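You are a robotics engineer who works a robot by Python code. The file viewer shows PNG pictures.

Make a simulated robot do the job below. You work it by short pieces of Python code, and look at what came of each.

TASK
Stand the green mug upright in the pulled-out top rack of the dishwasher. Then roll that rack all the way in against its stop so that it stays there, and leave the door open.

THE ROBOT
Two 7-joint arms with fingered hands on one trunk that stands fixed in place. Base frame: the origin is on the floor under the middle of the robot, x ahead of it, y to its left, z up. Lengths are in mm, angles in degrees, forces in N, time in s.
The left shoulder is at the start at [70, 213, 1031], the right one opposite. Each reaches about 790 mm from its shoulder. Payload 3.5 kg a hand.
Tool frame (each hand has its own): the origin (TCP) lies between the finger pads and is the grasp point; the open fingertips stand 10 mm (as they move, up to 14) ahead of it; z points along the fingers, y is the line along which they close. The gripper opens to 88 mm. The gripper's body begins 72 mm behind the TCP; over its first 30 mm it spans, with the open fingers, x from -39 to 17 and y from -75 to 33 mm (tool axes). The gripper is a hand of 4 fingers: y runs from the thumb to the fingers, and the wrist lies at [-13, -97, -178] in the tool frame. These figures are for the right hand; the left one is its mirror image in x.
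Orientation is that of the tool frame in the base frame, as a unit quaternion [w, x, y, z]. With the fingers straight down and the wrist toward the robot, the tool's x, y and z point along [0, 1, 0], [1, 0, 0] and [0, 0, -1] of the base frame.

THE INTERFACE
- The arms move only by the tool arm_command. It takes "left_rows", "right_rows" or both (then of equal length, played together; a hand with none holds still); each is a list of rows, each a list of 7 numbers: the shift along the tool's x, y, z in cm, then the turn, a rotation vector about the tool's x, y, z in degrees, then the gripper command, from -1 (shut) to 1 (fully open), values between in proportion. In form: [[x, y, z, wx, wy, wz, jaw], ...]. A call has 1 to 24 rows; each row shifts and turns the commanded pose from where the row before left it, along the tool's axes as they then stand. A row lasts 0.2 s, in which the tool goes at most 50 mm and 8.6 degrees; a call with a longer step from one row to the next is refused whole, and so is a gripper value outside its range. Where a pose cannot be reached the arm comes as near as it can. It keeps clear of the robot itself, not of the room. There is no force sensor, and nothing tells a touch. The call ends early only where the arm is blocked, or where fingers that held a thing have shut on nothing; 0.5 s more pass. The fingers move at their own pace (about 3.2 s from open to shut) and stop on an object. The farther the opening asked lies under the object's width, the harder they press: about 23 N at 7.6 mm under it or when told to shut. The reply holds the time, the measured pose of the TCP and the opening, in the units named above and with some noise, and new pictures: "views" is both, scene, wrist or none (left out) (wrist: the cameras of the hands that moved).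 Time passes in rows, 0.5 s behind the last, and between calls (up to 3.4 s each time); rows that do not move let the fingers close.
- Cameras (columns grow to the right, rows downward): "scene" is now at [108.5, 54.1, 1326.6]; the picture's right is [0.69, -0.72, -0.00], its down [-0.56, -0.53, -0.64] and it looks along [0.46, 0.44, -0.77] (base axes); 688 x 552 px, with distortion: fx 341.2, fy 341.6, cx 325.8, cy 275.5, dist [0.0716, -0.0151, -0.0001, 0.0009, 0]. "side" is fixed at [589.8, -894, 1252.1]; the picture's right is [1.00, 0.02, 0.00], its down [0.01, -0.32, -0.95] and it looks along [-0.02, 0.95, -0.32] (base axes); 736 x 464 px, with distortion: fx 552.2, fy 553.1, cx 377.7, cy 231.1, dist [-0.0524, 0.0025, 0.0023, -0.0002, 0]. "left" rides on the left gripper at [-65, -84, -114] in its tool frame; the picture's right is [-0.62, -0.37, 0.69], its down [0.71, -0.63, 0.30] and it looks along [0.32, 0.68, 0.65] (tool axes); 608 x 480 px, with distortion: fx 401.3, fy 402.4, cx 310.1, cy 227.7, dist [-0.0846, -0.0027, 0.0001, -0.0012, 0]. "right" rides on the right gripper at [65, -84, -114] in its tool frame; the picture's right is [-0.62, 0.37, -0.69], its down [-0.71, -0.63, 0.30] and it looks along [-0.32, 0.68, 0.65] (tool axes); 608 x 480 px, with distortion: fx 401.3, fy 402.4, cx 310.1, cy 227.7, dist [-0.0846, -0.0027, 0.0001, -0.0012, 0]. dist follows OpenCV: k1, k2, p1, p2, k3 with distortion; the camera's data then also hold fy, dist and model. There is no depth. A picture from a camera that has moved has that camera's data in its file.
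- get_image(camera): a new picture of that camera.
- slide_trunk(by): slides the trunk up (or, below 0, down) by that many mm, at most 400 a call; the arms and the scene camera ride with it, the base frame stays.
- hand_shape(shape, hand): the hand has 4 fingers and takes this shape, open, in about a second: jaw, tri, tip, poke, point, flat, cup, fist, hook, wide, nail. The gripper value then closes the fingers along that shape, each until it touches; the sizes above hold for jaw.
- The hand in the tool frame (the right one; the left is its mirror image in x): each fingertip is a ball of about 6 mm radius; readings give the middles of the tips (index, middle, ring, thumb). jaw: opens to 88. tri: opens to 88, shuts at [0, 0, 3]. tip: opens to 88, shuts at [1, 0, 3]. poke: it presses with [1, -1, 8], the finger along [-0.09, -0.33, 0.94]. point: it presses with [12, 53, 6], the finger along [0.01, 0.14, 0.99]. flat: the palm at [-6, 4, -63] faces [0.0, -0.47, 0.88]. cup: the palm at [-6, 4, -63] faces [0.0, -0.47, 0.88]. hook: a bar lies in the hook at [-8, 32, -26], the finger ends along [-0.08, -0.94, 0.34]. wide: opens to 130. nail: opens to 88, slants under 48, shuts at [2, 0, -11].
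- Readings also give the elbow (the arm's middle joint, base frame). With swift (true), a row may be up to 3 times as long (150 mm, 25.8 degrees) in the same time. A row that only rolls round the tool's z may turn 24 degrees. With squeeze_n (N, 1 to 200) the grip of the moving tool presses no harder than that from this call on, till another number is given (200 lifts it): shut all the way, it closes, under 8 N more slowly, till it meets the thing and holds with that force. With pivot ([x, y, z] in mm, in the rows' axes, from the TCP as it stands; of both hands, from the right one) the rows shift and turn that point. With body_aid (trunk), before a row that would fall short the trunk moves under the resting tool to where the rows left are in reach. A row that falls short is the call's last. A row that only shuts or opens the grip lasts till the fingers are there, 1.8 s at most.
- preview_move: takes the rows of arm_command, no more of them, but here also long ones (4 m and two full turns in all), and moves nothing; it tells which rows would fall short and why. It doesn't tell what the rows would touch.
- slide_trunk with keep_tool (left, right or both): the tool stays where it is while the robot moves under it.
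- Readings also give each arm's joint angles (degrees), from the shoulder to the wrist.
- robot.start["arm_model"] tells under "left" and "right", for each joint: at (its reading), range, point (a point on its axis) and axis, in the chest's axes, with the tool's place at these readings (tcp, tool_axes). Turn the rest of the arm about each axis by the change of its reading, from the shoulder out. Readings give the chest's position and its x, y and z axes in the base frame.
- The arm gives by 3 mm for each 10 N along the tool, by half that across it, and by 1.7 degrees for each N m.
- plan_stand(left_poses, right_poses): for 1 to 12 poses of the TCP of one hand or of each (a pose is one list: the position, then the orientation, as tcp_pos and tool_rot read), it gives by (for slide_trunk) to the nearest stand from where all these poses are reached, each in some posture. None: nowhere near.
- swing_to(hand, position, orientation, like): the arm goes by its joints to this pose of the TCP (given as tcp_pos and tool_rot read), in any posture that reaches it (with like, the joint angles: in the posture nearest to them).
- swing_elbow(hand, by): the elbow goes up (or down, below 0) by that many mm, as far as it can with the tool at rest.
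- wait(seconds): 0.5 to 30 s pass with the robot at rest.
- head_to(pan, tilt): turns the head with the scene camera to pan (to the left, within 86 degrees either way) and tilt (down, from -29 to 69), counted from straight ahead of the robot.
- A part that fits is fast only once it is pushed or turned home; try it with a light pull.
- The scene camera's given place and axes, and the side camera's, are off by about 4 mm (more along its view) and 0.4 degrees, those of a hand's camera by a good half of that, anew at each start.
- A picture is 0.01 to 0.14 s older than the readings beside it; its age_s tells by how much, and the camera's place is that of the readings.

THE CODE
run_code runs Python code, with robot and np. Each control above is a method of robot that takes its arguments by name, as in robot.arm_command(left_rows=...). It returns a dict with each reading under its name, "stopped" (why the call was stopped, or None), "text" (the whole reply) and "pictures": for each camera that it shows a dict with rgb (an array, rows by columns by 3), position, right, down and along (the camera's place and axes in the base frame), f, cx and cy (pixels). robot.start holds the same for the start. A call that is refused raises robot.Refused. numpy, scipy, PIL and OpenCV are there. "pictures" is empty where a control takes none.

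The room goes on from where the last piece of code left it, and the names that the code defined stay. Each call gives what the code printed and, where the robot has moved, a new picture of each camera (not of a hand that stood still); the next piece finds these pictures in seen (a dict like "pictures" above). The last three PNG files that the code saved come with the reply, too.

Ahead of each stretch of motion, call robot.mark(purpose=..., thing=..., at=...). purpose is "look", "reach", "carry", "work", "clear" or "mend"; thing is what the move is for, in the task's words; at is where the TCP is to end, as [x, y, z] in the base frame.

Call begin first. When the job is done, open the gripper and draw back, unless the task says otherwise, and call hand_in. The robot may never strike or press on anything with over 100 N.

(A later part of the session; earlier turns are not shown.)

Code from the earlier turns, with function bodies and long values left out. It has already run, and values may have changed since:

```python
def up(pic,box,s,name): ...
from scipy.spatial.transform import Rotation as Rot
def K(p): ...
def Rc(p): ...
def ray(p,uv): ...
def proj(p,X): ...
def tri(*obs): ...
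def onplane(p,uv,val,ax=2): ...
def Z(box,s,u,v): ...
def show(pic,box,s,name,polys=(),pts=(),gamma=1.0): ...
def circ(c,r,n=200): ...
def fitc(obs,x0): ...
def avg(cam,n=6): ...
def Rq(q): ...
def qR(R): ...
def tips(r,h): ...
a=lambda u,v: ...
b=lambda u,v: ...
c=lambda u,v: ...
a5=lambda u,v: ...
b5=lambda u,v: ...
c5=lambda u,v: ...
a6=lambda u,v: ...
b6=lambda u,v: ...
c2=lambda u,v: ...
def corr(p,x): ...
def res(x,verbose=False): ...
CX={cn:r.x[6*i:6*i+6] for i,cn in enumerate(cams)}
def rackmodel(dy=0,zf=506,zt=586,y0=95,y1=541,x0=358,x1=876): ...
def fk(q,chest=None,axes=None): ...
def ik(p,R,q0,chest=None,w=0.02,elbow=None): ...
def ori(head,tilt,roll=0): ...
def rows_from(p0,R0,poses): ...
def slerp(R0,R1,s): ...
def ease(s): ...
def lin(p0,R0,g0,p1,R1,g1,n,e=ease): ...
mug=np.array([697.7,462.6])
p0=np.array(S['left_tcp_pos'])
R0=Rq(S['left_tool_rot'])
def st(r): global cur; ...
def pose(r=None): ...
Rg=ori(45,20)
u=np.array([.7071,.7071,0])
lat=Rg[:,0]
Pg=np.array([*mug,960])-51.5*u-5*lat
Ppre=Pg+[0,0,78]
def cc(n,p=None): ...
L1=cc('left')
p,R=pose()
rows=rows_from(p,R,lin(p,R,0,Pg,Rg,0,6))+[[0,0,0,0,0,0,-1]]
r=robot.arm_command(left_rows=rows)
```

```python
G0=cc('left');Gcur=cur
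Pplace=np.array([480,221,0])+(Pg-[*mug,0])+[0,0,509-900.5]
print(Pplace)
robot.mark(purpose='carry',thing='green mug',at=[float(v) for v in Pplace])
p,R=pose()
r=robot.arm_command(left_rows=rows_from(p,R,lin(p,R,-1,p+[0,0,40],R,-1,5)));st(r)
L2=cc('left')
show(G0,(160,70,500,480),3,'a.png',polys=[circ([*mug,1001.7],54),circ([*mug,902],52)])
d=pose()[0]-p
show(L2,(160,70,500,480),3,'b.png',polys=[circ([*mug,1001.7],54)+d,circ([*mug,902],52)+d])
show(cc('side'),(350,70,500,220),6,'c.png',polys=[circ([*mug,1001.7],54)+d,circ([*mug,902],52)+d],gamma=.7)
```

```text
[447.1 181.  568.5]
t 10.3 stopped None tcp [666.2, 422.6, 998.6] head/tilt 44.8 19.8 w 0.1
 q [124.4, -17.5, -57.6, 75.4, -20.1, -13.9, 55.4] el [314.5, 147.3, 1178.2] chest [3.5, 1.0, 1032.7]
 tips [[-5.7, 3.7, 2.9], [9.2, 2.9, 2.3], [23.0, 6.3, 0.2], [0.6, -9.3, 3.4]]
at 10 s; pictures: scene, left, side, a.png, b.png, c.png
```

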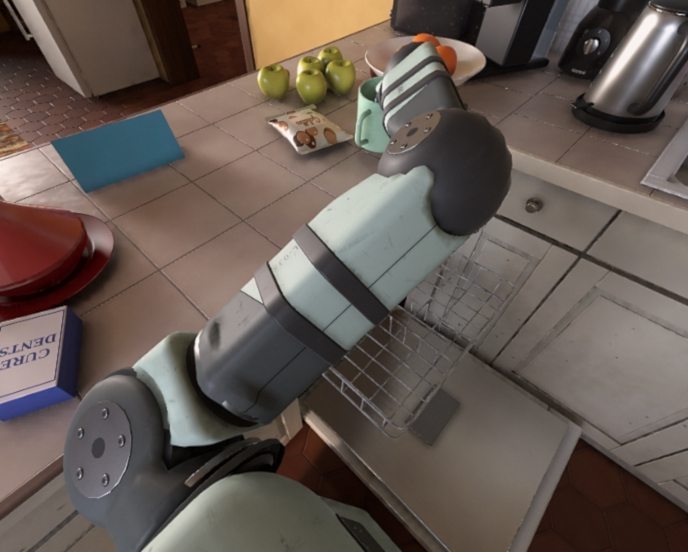

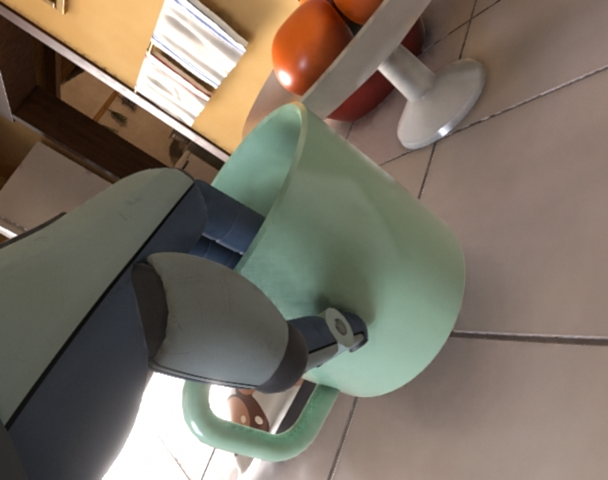

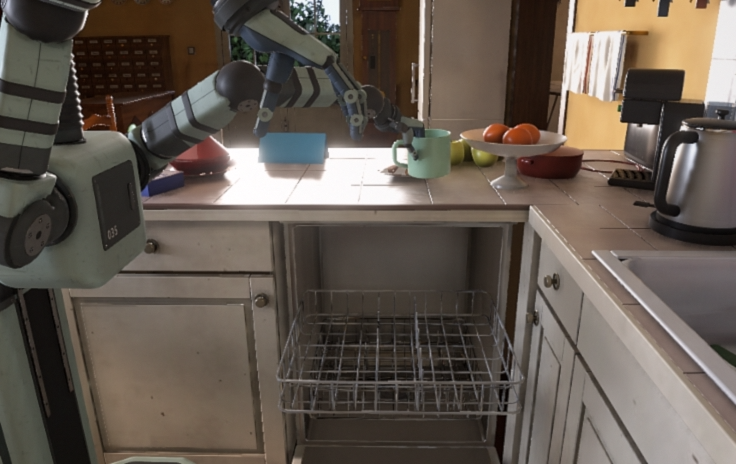

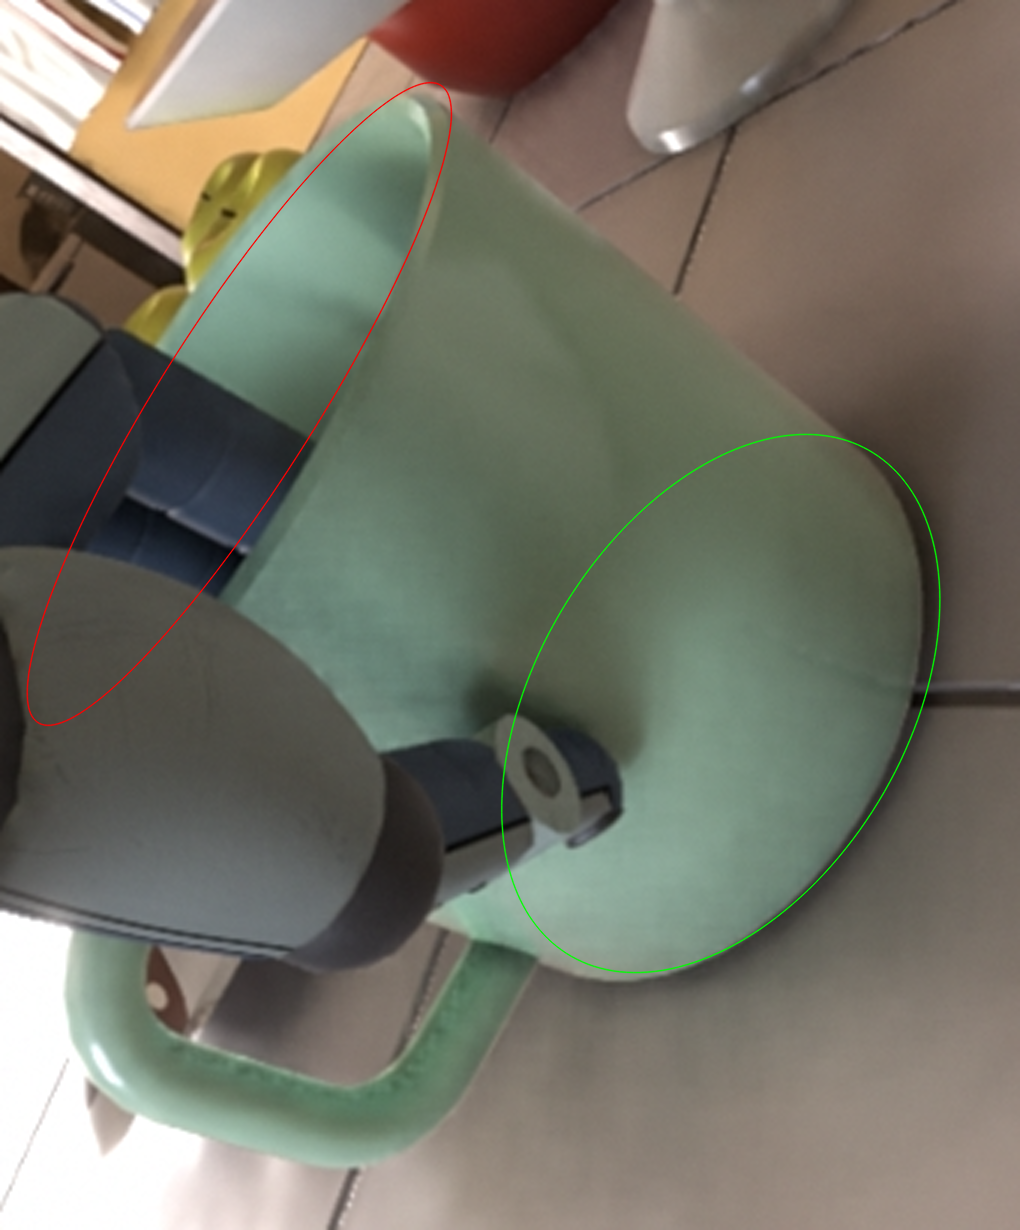

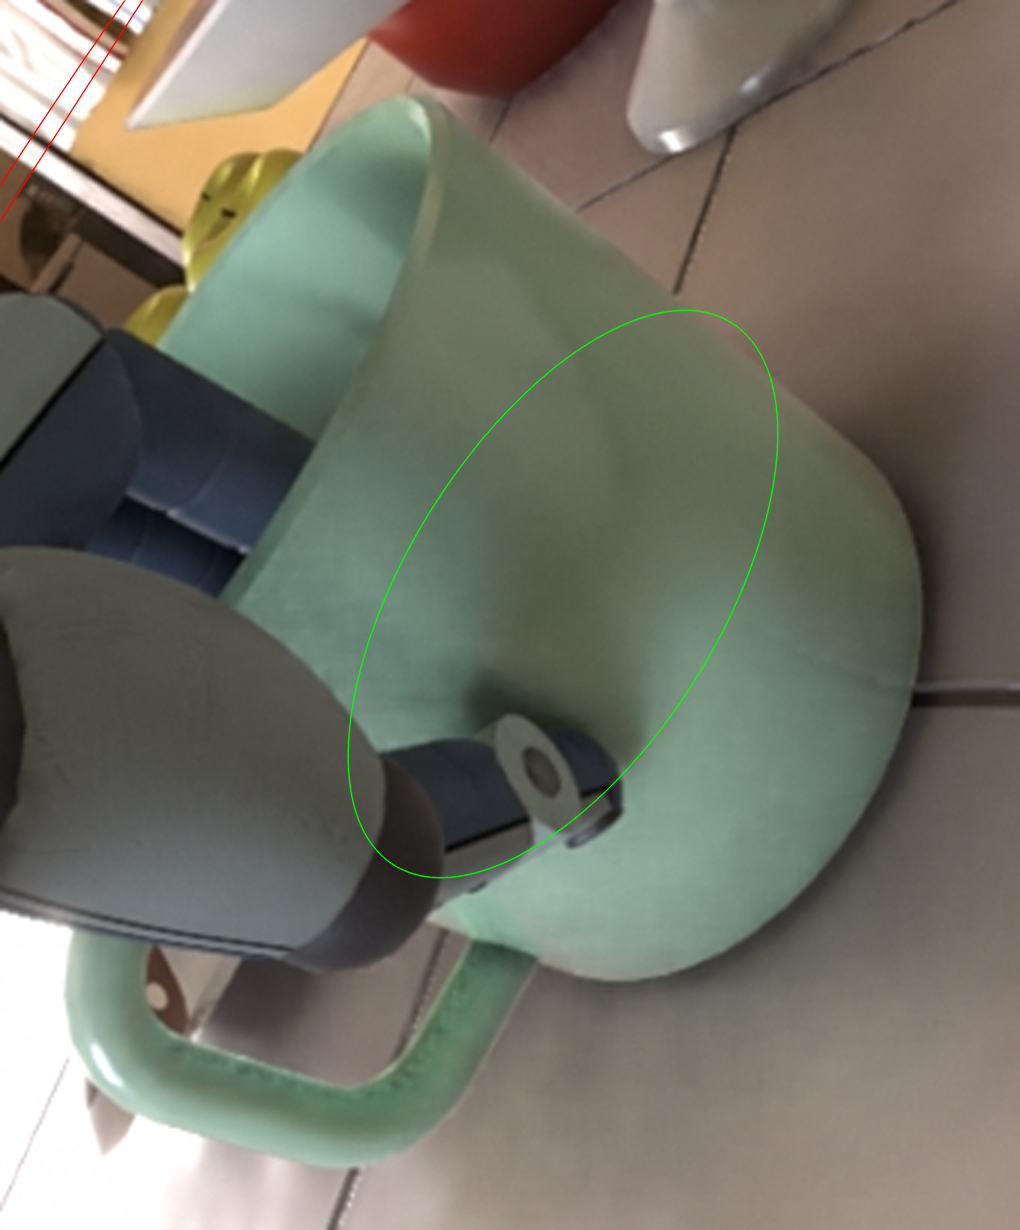

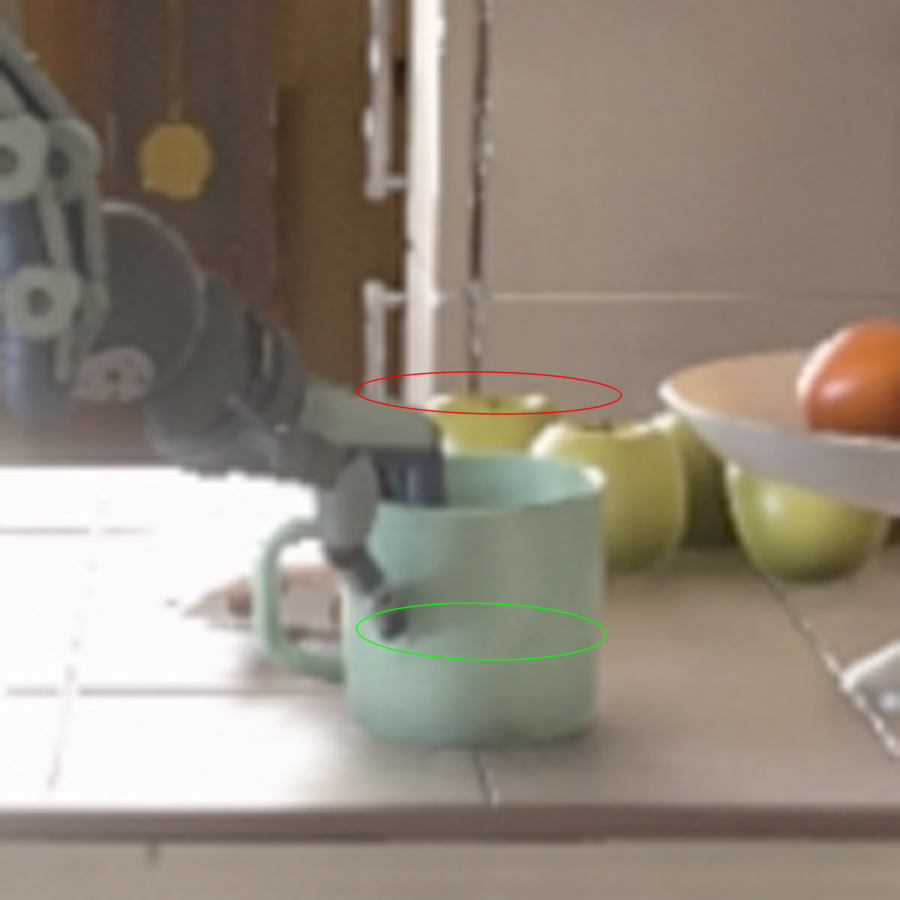

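```python
L2=cc('left');D2=cc('side')
show(L2,(160,70,500,480),3,'a.png',polys=[circ([*mug,1001.7],54)+d,circ([*mug,902],52)+d])
show(D2,(350,70,500,220),6,'b.png',gamma=.8)
from scipy.interpolate import CubicSpline
def bez(Pts,s):
    Pts=[np.array(x,float) for x in Pts]
    while len(Pts)>1: Pts=[x*(1-s)+y*s for x,y in zip(Pts[:-1],Pts[1:])]
    return Pts[0]
def trap(s,a=.25):
    v=1/(1-a)
    return v*s*s/(2*a) if s<a else (1-v*(1-s)**2/(2*a) if s>1-a else v*(s-a/2))
def path(Pts,R0,R1,g0,g1,n,a=.25):
    ss=np.linspace(0,1,400);B=np.array([bez(Pts,s) for s in ss]);l=np.r_[0,np.cumsum(np.linalg.norm(np.diff(B,axis=0),axis=1))]
    out=[]
    for k in range(1,n+1):
        e=trap(k/n,a);out.append((bez(Pts,np.interp(e*l[-1],l,ss)),slerp(R0,R1,e),g0+(g1-g0)*k/n))
    return out
p,R=pose()
PP=path([p,[640,215,1010],[560,130,980],[450,181,860],[447,181,670]],R,R,-1,-1,22)
q=np.array(cur['left_joint angles'])
for P,Rr,g in PP:
    q,e=ik(P,Rr,q);pts=fk(q)[2];print(P,'mug ymax,zmin',round(P[1]+95),round(P[2]-60),round(e,1),q,'el',pts[3],'wr',pts[5])
print(robot.preview_move(left_rows=rows_from(p,R,PP+[(Pplace,R,-1)]))['text'])
```

```text
[665.8 419.4 998.8] mug ymax,zmin 514 939 0.0 [123.9 -17.2 -57.4  74.1 -19.9 -14.6  55.8] el [ 318.7  148.6 1179.3] wr [ 549.2  322.  1133.2]
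[664.5 409.8 999.2] mug ymax,zmin 505 939 0.0 [124.3 -18.7 -57.1  75.3 -19.7 -14.8  56.3] el [ 316.1  140.7 1180. ] wr [ 547.9  312.5 1133.7]
[662.1 393.9 999.9] mug ymax,zmin 489 940 0.0 [125.  -21.3 -56.5  77.2 -19.5 -15.1  57.3] el [ 311.4  127.8 1180.9] wr [ 545.4  296.5 1134.3]
[ 658.1  371.7 1000.5] mug ymax,zmin 467 940 0.0 [128.9 -23.  -49.5  80.1 -13.7 -16.5  54.6] el [ 299.8  117.4 1192.4] wr [ 541.4  274.4 1134.9]
[ 651.7  343.4 1000.4] mug ymax,zmin 438 940 0.0 [135.1 -23.  -36.9  83.5  -2.5 -18.   49.2] el [ 282.9  113.1 1211.9] wr [ 535.1  246.1 1134.8]
[642.1 310.2 998.9] mug ymax,zmin 405 939 0.0 [140.4 -23.  -25.   86.9   8.1 -18.7  45.6] el [ 266.3  108.4 1227.3] wr [ 525.5  212.8 1133.3]
[629.6 277.3 995. ] mug ymax,zmin 372 935 0.0 [144.5 -23.  -14.7  90.2  17.3 -18.7  44. ] el [ 251.9  103.9 1238.4] wr [ 512.9  179.9 1129.4]
[613.7 246.6 987.7] mug ymax,zmin 342 928 0.0 [147.8 -23.   -5.5  93.7  25.3 -18.   44. ] el [ 239.6   99.7 1246.5] wr [ 497.   149.2 1122.1]
[594.2 219.5 975.8] mug ymax,zmin 315 916 0.0 [150.2 -23.    2.8  97.9  32.2 -16.7  45.6] el [ 229.5   95.8 1252. ] wr [ 477.6  122.1 1110.2]
[572.  198.2 958.4] mug ymax,zmin 293 898 0.0 [151.7 -23.   10.1 102.7  37.8 -14.6  48.8] el [ 222.7   92.5 1255.1] wr [ 455.4  100.9 1092.8]
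[548.8 183.9 935.8] mug ymax,zmin 279 876 0.0 [151.9 -23.   16.  107.9  42.4 -11.8  53.3] el [ 220.7   89.8 1255. ] wr [ 432.2   86.5 1070.3]
[526.7 175.8 909.4] mug ymax,zmin 271 849 0.0 [150.6 -23.   20.7 112.8  46.5  -8.5  58.7] el [ 224.9   87.7 1250.9] wr [ 410.1   78.4 1043.8]
[506.9 172.5 880.3] mug ymax,zmin 267 820 0.0 [147.4 -23.   24.3 116.9  50.7  -4.8  64.5] el [ 235.9   86.2 1241.8] wr [ 390.3   75.1 1014.7]
[489.7 172.2 849.3] mug ymax,zmin 267 789 0.0 [142.4 -23.   26.7 119.8  55.2  -0.8  70.3] el [ 253.    85.2 1226.5] wr [373.1  74.8 983.7]
[475.4 173.6 816.9] mug ymax,zmin 269 757 0.0 [135.8 -23.   28.1 121.2  60.2   3.2  75.9] el [ 274.    84.6 1204.1] wr [358.8  76.2 951.3]
[464.  175.9 783.4] mug ymax,zmin 271 723 0.0 [127.9 -23.   28.2 121.1  65.1   7.2  80.8] el [ 295.6   84.5 1174.7] wr [347.4  78.5 917.8]
[455.7 178.2 749.9] mug ymax,zmin 273 690 0.0 [119.7 -23.   27.3 119.2  69.4  10.8  84.6] el [ 314.    84.9 1140.9] wr [339.1  80.8 884.3]
[450.8 179.7 721.4] mug ymax,zmin 275 661 0.0 [112.8 -23.   25.8 116.4  72.3  13.6  86.8] el [ 325.8   85.5 1110.5] wr [334.2  82.3 855.8]
[448.4 180.6 699. ] mug ymax,zmin 276 639 0.0 [107.6 -23.   24.3 113.4  73.9  15.5  87.7] el [ 332.4   86.1 1086.5] wr [331.8  83.2 833.4]
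[447.4 180.9 682.9] mug ymax,zmin 276 623 0.0 [103.9 -23.   23.2 110.9  74.8  16.8  87.9] el [ 335.6   86.6 1069.5] wr [330.8  83.5 817.3]
[447.1 181.  673.2] mug ymax,zmin 276 613 0.0 [101.8 -23.   22.5 109.2  75.1  17.5  87.9] el [ 337.1   86.9 1059.4] wr [330.4  83.6 807.6]
[447. 181. 670.] mug ymax,zmin 276 610 0.0 [101.1 -23.   22.2 108.7  75.2  17.7  87.8] el [ 337.4   87.  1056.1] wr [330.4  83.6 804.4]
every row is in reach
left fingertips at the last pose, as now bent (base frame): [[454.0, 182.0, 566.0], [443.0, 191.0, 567.0], [435.0, 203.0, 570.0], [442.0, 177.0, 562.0]]
at 10 s; pictures: scene, side, a.png, b.png
```

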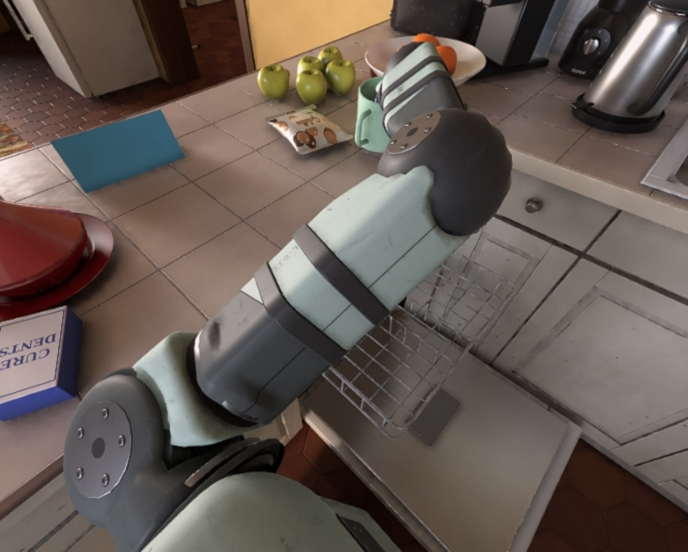

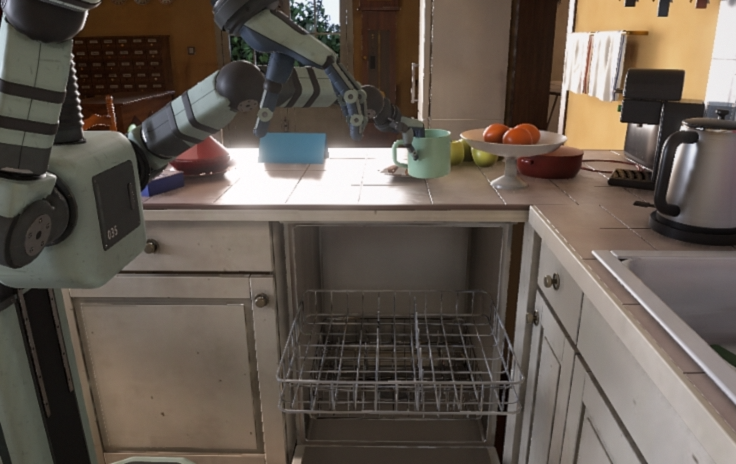

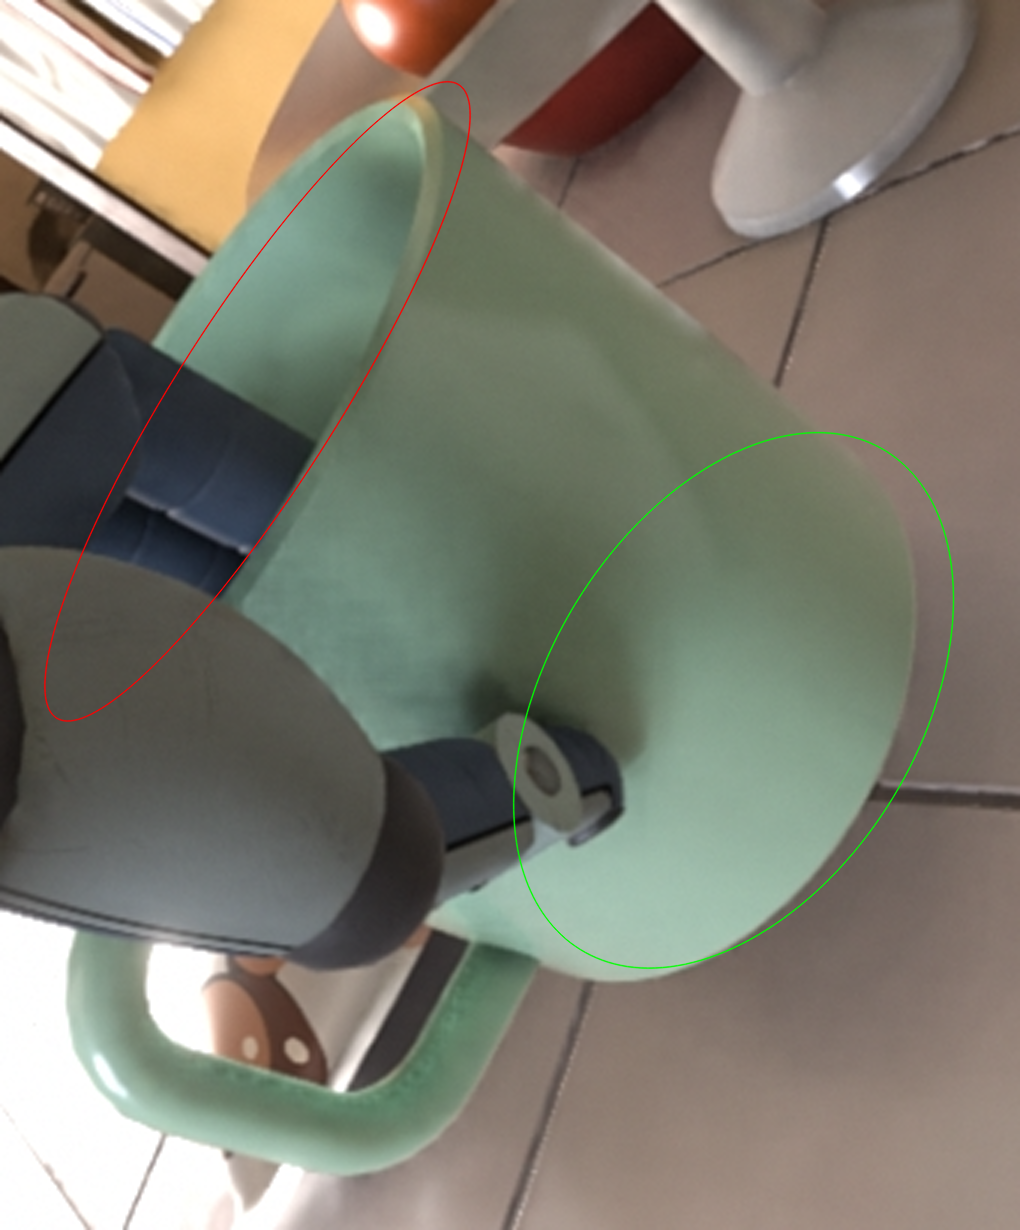

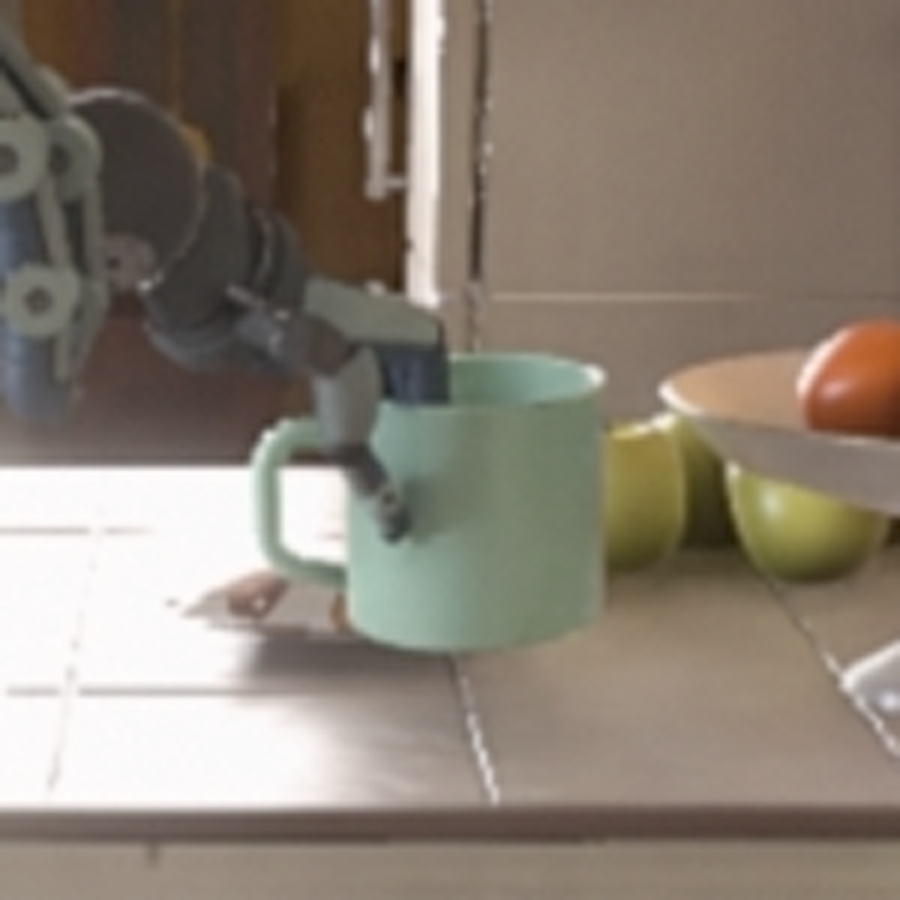

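```python
def mugm(x):
    Rm=Rot.from_rotvec(np.radians([x[3],x[4],0])).as_matrix()
    return circ([0,0,101.2],54.2,1500)@Rm.T+x[:3],circ([0,0,1.5],52.6,1500)@Rm.T+x[:3],Rm
def fitmug(obs,x0):
    def f(x):
        top,bt,_=mugm(x);o=[]
        for pic,which,L,w in obs:
            uv=proj(pic,top if which=='t' else bt)
            for q in L:o.append(w*np.min(np.linalg.norm(uv-q,axis=1)))
        return o
    from scipy.optimize import minimize
    x0=np.array(x0,float)
    r=minimize(lambda x:np.sum(np.square(f(x))),x0,method='Nelder-Mead',options=dict(initial_simplex=np.vstack([x0,x0+2*np.eye(5)]),xatol=.02,fatol=.01,maxiter=600))
    return r.x,np.round(f(r.x),1)
l3=lambda u,v:Z((160,70),3,u,v);d6=lambda u,v:Z((350,70),6,u,v)
LT=[l3(*q) for q in [(160,340),(250,212),(330,131),(405,95),(442,140),(418,260),(365,385),(280,530)]]
LB=[l3(*q) for q in [(895,500),(917,610),(885,760),(810,880),(700,960),(610,982)]]
x,e=fitmug([(L2,'t',LT,.5),(L2,'b',LB,.5),(D2,'t',[d6(500,353),d6(606,373),d6(500,409)],1),(D2,'b',[d6(380,642),d6(470,652),d6(570,636)],1)],[698,463,942,2,-2]);print(x,e)
top,bt,Rm=mugm(x)
p,R=pose();mugT=R.T@(x[:3]-p);axT=R.T@Rm[:,2];print(mugT,axT*100)
show(L2,(160,70,500,480),3,'a.png',polys=[top,bt]);show(D2,(350,70,500,220),6,'b.png',polys=[top,bt],gamma=.8)
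Rp=Rm.T@R;Pplace=np.array([480,221,509])-Rp@mugT;print(Pplace)
Pab=Pplace+[0,0,50]
PP=path([p,[665,200,1020],[630,140,950],Pab+[0,0,190],Pab],R,Rp,-1,-1,23)
q=np.array(cur['left_joint angles'])
for P,Rr,g in PP:
    q,e=ik(P,Rr,q);pts=fk(q)[2];print(P,'mug base',P+Rr@mugT,round(e,1),q,'el',pts[3])
print(robot.preview_move(left_rows=rows_from(p,R,PP+[(Pplace,Rp,-1)]))['text'])
```

```text
[696.3 466.7 943.5   3.2  -2.1] [0.7 0.1 0.1 0.2 0.1 0.1 0.3 0.2 0.7 0.3 0.4 0.1 0.2 0.6 0.5 0.7 0.4 0.3 0.5 0.9]
[10.3 30.7 69.5] [ -1.8  27.8 -96.1]
[451.9 180.1 567.5]
[666.2 419.5 998.9] mug base [696.3 463.5 943.8] 0.0 [123.8 -17.1 -57.4  73.9 -19.9 -14.7  55.8] el [ 318.8  149.  1179.2]
[666.1 410.  999.7] mug base [696.1 454.  944.6] 0.0 [124.2 -18.4 -57.   74.6 -19.7 -15.2  56.4] el [ 316.7  142.3 1179.7]
[ 665.8  394.3 1000.8] mug base [695.8 438.3 945.6] 0.0 [124.7 -20.6 -56.5  75.7 -19.5 -16.   57.4] el [ 313.   131.4 1180.3]
[ 665.1  372.3 1001.8] mug base [695.  416.1 946.4] 0.0 [126.4 -23.  -53.6  77.1 -17.5 -17.5  57.6] el [ 306.1  118.6 1183.8]
[ 663.4  344.  1001.8] mug base [693.2 387.7 946.3] 0.0 [132.  -23.  -41.1  79.2  -6.5 -20.2  51.9] el [ 291.9  114.6 1201.6]
[659.6 309.9 999.3] mug base [689.4 353.4 943.6] 0.0 [136.5 -23.  -29.2  81.    4.5 -22.   47.7] el [ 279.1  110.1 1214.7]
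[652.7 275.  992.8] mug base [682.3 318.3 936.9] 0.0 [139.7 -23.  -18.5  82.8  14.6 -22.6  44.9] el [ 268.9  105.6 1223.1]
[641.5 242.8 980.7] mug base [671.  285.9 924.6] 0.0 [141.8 -23.   -9.   85.2  23.5 -21.8  43.8] el [ 261.3  101.3 1228.4]
[625.5 216.1 962.5] mug base [654.9 259.  906.2] 0.0 [143.2 -23.   -0.7  88.9  30.7 -19.6  44.6] el [ 255.7   97.5 1231.5]
[605.7 196.9 939.1] mug base [634.9 239.7 882.6] 0.0 [143.9 -23.    5.9  93.7  36.1 -16.3  47.3] el [ 252.5   94.4 1232.7]
[584.2 184.7 912.7] mug base [613.4 227.3 856. ] 0.0 [143.7 -23.   11.   98.9  40.1 -12.5  51.2] el [ 252.3   92.1 1231.4]
[562.6 177.7 884.5] mug base [591.6 220.1 827.6] 0.0 [142.4 -23.   15.  103.9  43.5  -8.5  55.9] el [ 255.8   90.3 1227.1]
[541.6 174.1 855.2] mug base [570.5 216.4 798.1] 0.0 [140.  -23.   18.1 108.2  46.9  -4.4  61. ] el [ 263.3   88.9 1218.8]
[521.7 173.  825. ] mug base [550.5 215.  767.7] 0.0 [136.2 -23.   20.4 111.6  50.4  -0.2  66.2] el [ 274.6   87.8 1205.7]
[503.4 173.3 793.7] mug base [532.  215.2 736.2] 0.0 [131.2 -23.   22.  113.8  54.3   3.9  71.3] el [ 288.9   87.1 1186.9]
[487.  174.6 761.4] mug base [515.5 216.3 703.7] 0.0 [124.9 -23.   22.7 114.7  58.4   7.8  76.1] el [ 304.4   86.8 1162. ]
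[473.1 176.3 728. ] mug base [501.5 217.8 670.2] 0.0 [117.7 -23.   22.5 114.   62.3  11.6  80.3] el [ 319.    86.9 1131.6]
[462.6 178.  695.2] mug base [490.9 219.3 637.2] 0.0 [110.4 -23.   21.4 111.6  65.4  14.8  83.1] el [ 330.1   87.4 1098.9]
[456.5 179.2 667.6] mug base [484.7 220.3 609.4] 0.0 [104.2 -23.   19.9 108.5  67.1  17.1  84.4] el [ 336.1   88.  1070.6]
[453.4 179.8 645.8] mug base [481.6 220.8 587.5] 0.0 [ 99.6 -23.   18.4 105.2  67.8  18.5  84.7] el [ 338.8   88.7 1048.5]
[452.2 180.  630.1] mug base [480.3 221.  571.7] 0.0 [ 96.3 -23.   17.2 102.5  67.9  19.4  84.5] el [ 339.6   89.2 1032.9]
[452.  180.1 620.6] mug base [480.  221.  562.2] 0.0 [ 94.3 -23.   16.5 100.7  67.9  19.8  84.2] el [ 339.7   89.6 1023.7]
[451.9 180.1 617.5] mug base [480. 221. 559.] 0.0 [ 93.7 -23.   16.2 100.   67.8  20.   84. ] el [ 339.6   89.7 1020.6]
every row is in reach
left fingertips at the last pose, as now bent (base frame): [[458.0, 182.0, 565.0], [448.0, 191.0, 565.0], [439.0, 202.0, 568.0], [446.0, 176.0, 561.0]]
at 10 s; pictures: scene, side, a.png, b.png
```

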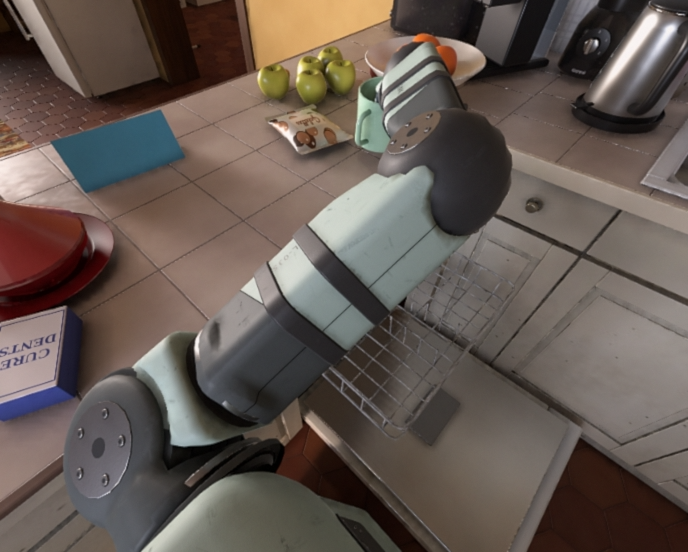

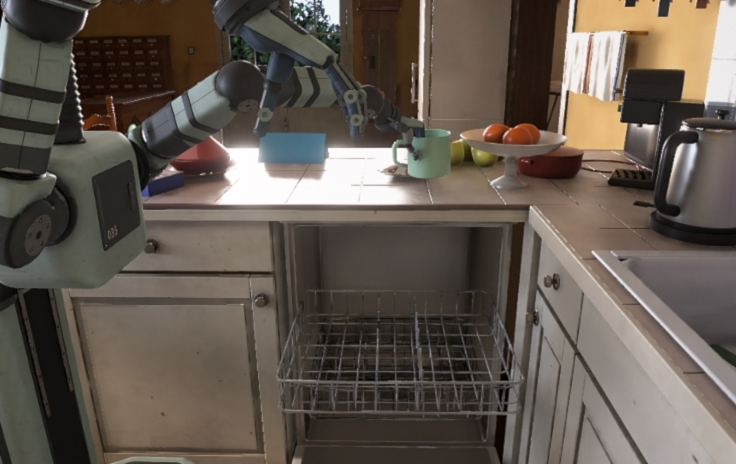

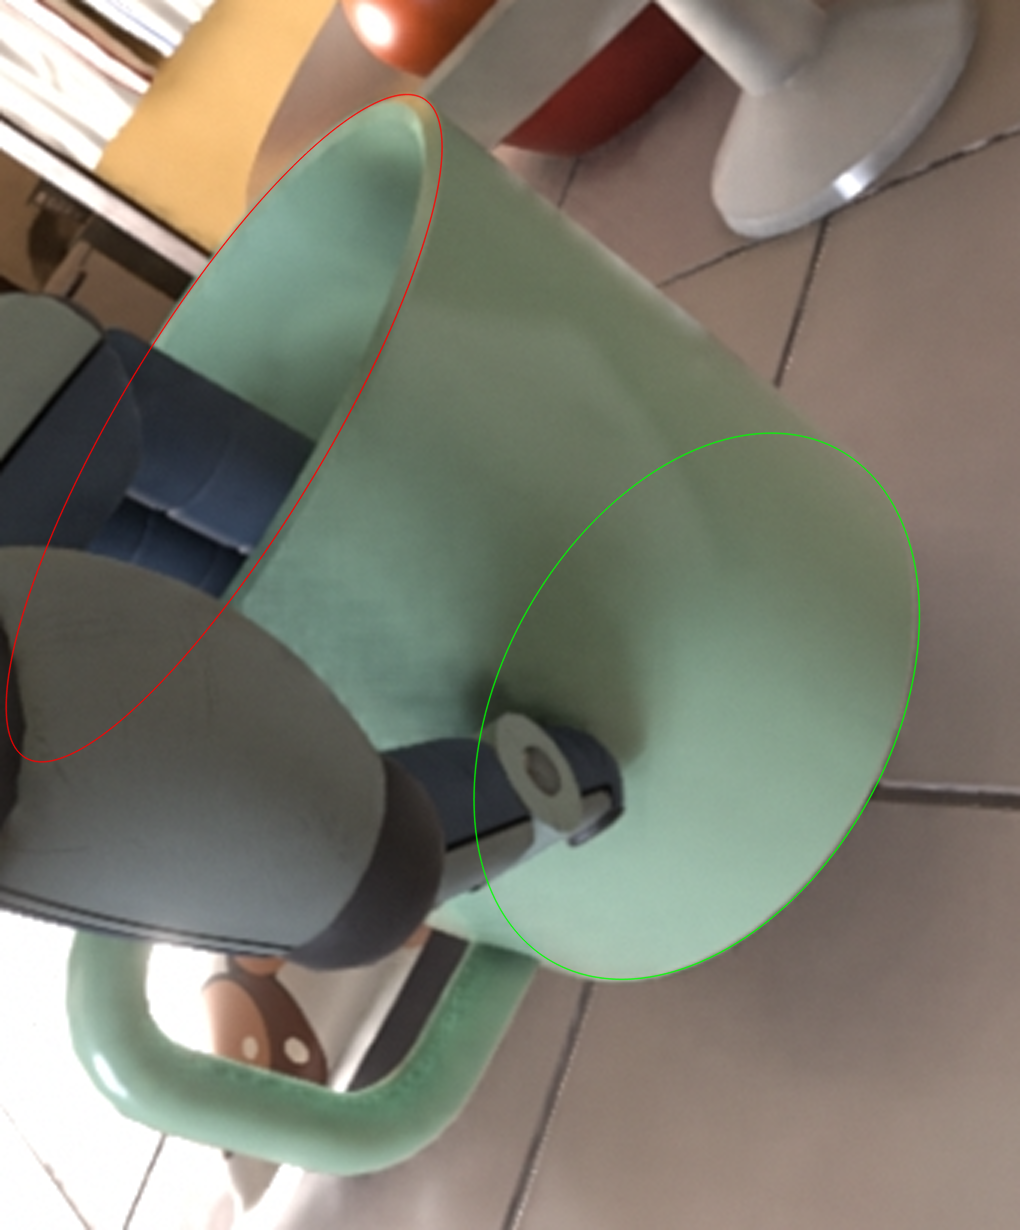

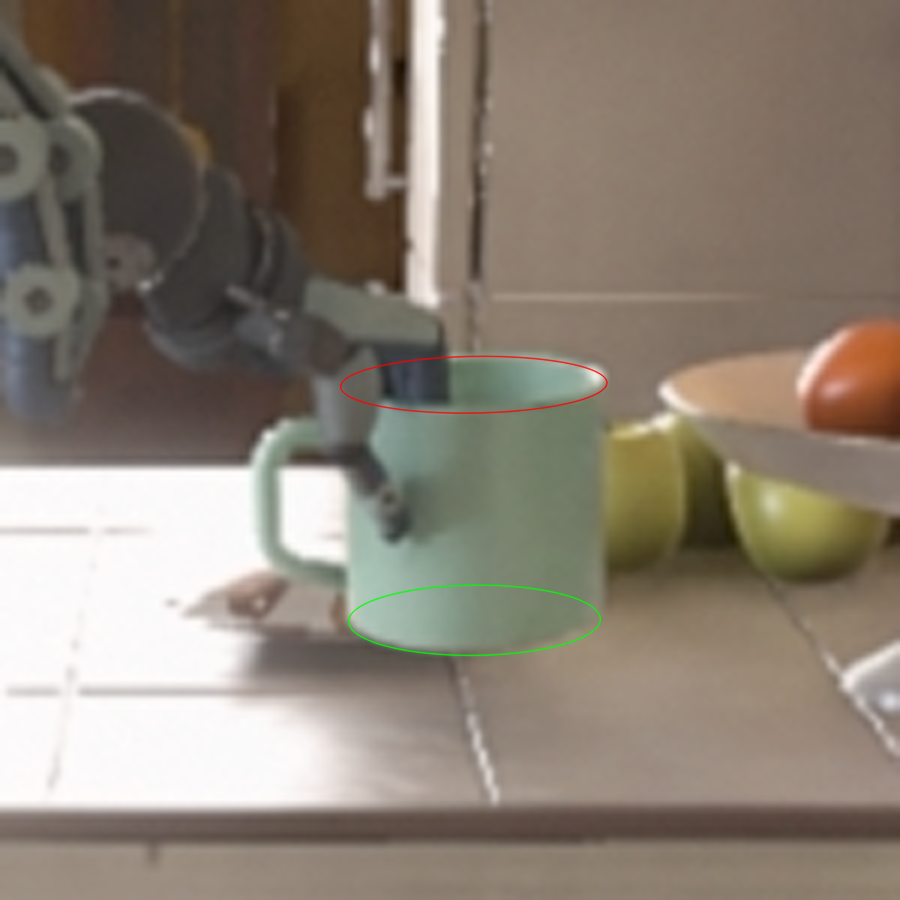

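```python
PP=path([p,[660,165,1030],[625,120,965],Pab+[0,0,190],Pab],R,Rp,-1,-1,24)
print([tuple((P+Rr@mugT+[0,55,0])[1:].round()) for P,Rr,g in PP[4:14]])
robot.mark(purpose='carry',thing='green mug',at=[float(v) for v in Pplace])
r=robot.arm_command(left_rows=rows_from(p,R,PP));st(r)
```

```text
[(np.float64(447.0), np.float64(949.0)), (np.float64(414.0), np.float64(950.0)), (np.float64(378.0), np.float64(947.0)), (np.float64(343.0), np.float64(940.0)), (np.float64(312.0), np.float64(928.0)), (np.float64(288.0), np.float64(908.0)), (np.float64(272.0), np.float64(882.0)), (np.float64(264.0), np.float64(854.0)), (np.float64(261.0), np.float64(825.0)), (np.float64(260.0), np.float64(795.0))]
t 16.7 stopped None tcp [450.9, 181.0, 617.5] head/tilt 45.1 16.5 w 0.1
 q [92.3, -19.6, 20.2, 99.6, 73.0, 22.2, 82.9] el [343.9, 102.3, 1014.2] chest [3.7, -0.8, 1029.9]
 tips [[-5.7, 3.7, 2.9], [9.9, 4.3, 3.1], [23.0, 6.3, 0.2], [0.6, -9.3, 3.4]]
at 17 s; pictures: scene, left, side
```

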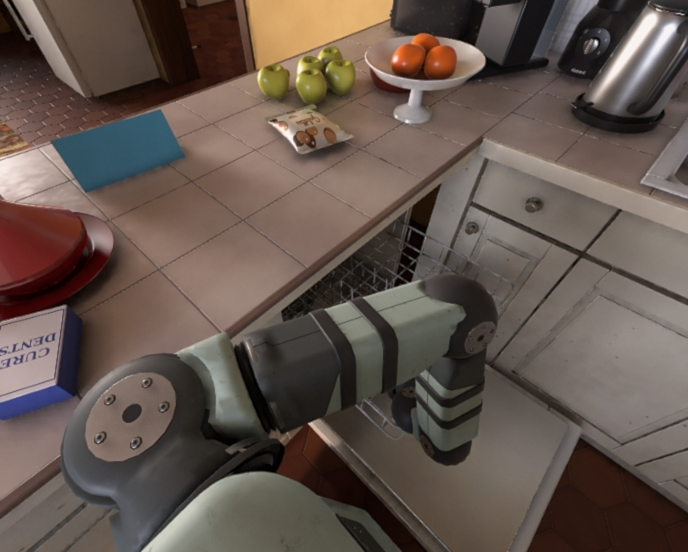

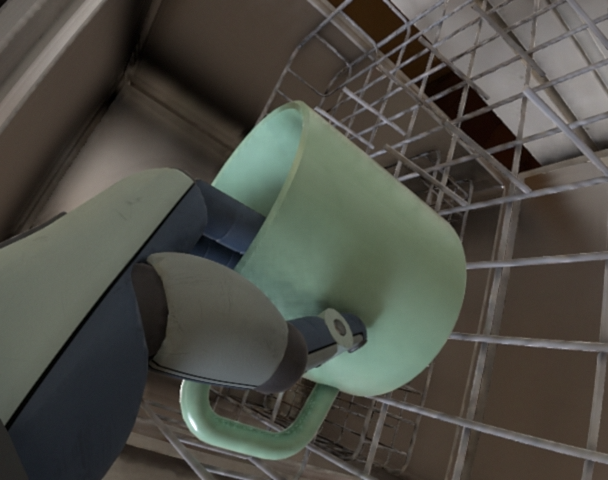

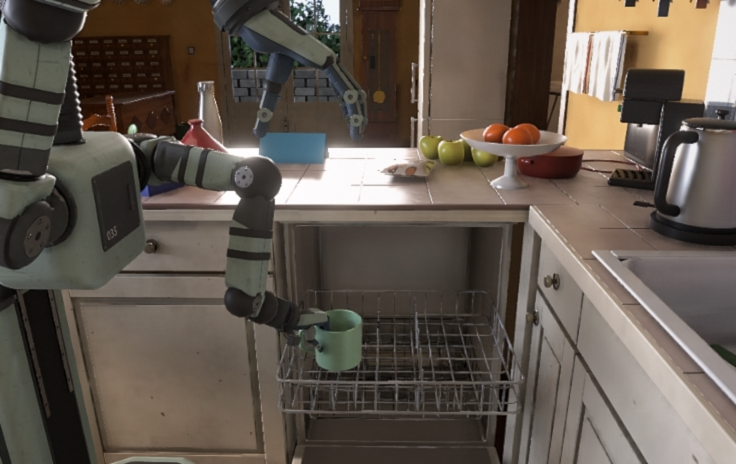

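```python
L3=cc('left',avg('left',4)[0]);D3=cc('side',avg('side',4)[0]);cur3=cur
def wires(zf=508,dy=0):
    W=[np.linspace([388.7+45.2*i,97+dy,zf],[388.7+45.2*i,540+dy,zf],30) for i in range(11)]
    W+=[np.linspace([356,129.5+60.7*j+dy,zf],[884,129.5+60.7*j+dy,zf],30) for j in range(7)]
    return W
def vis(pic,W):
    o=[]
    for w in W:
        c_=(w-pic['position'])@Rc(pic).T;m=(c_[:,2]>20)&(np.hypot(c_[:,0],c_[:,1])<1.3*c_[:,2])
        if m.sum()>1:o.append(w[m])
    return o
p,R=pose();mb=p+R@mugT;ax=R@axT;print(mb,ax*57.3)
top,bt,_=mugm(np.r_[mb,-ax[1]*57.3,ax[0]*57.3])
show(L3,(120,0,608,480),3,'a.png',polys=vis(L3,wires())+[top,bt],gamma=.7)
show(L3,(120,0,608,480),3,'b.png',gamma=.7)
show(D3,(260,280,420,430),7,'c.png',polys=[top,bt],gamma=.7)
```

```text
[478.7 222.7 559.5] [ 0.1 -0.6 57.3]
at 17 s; pictures: a.png, b.png, c.png
```

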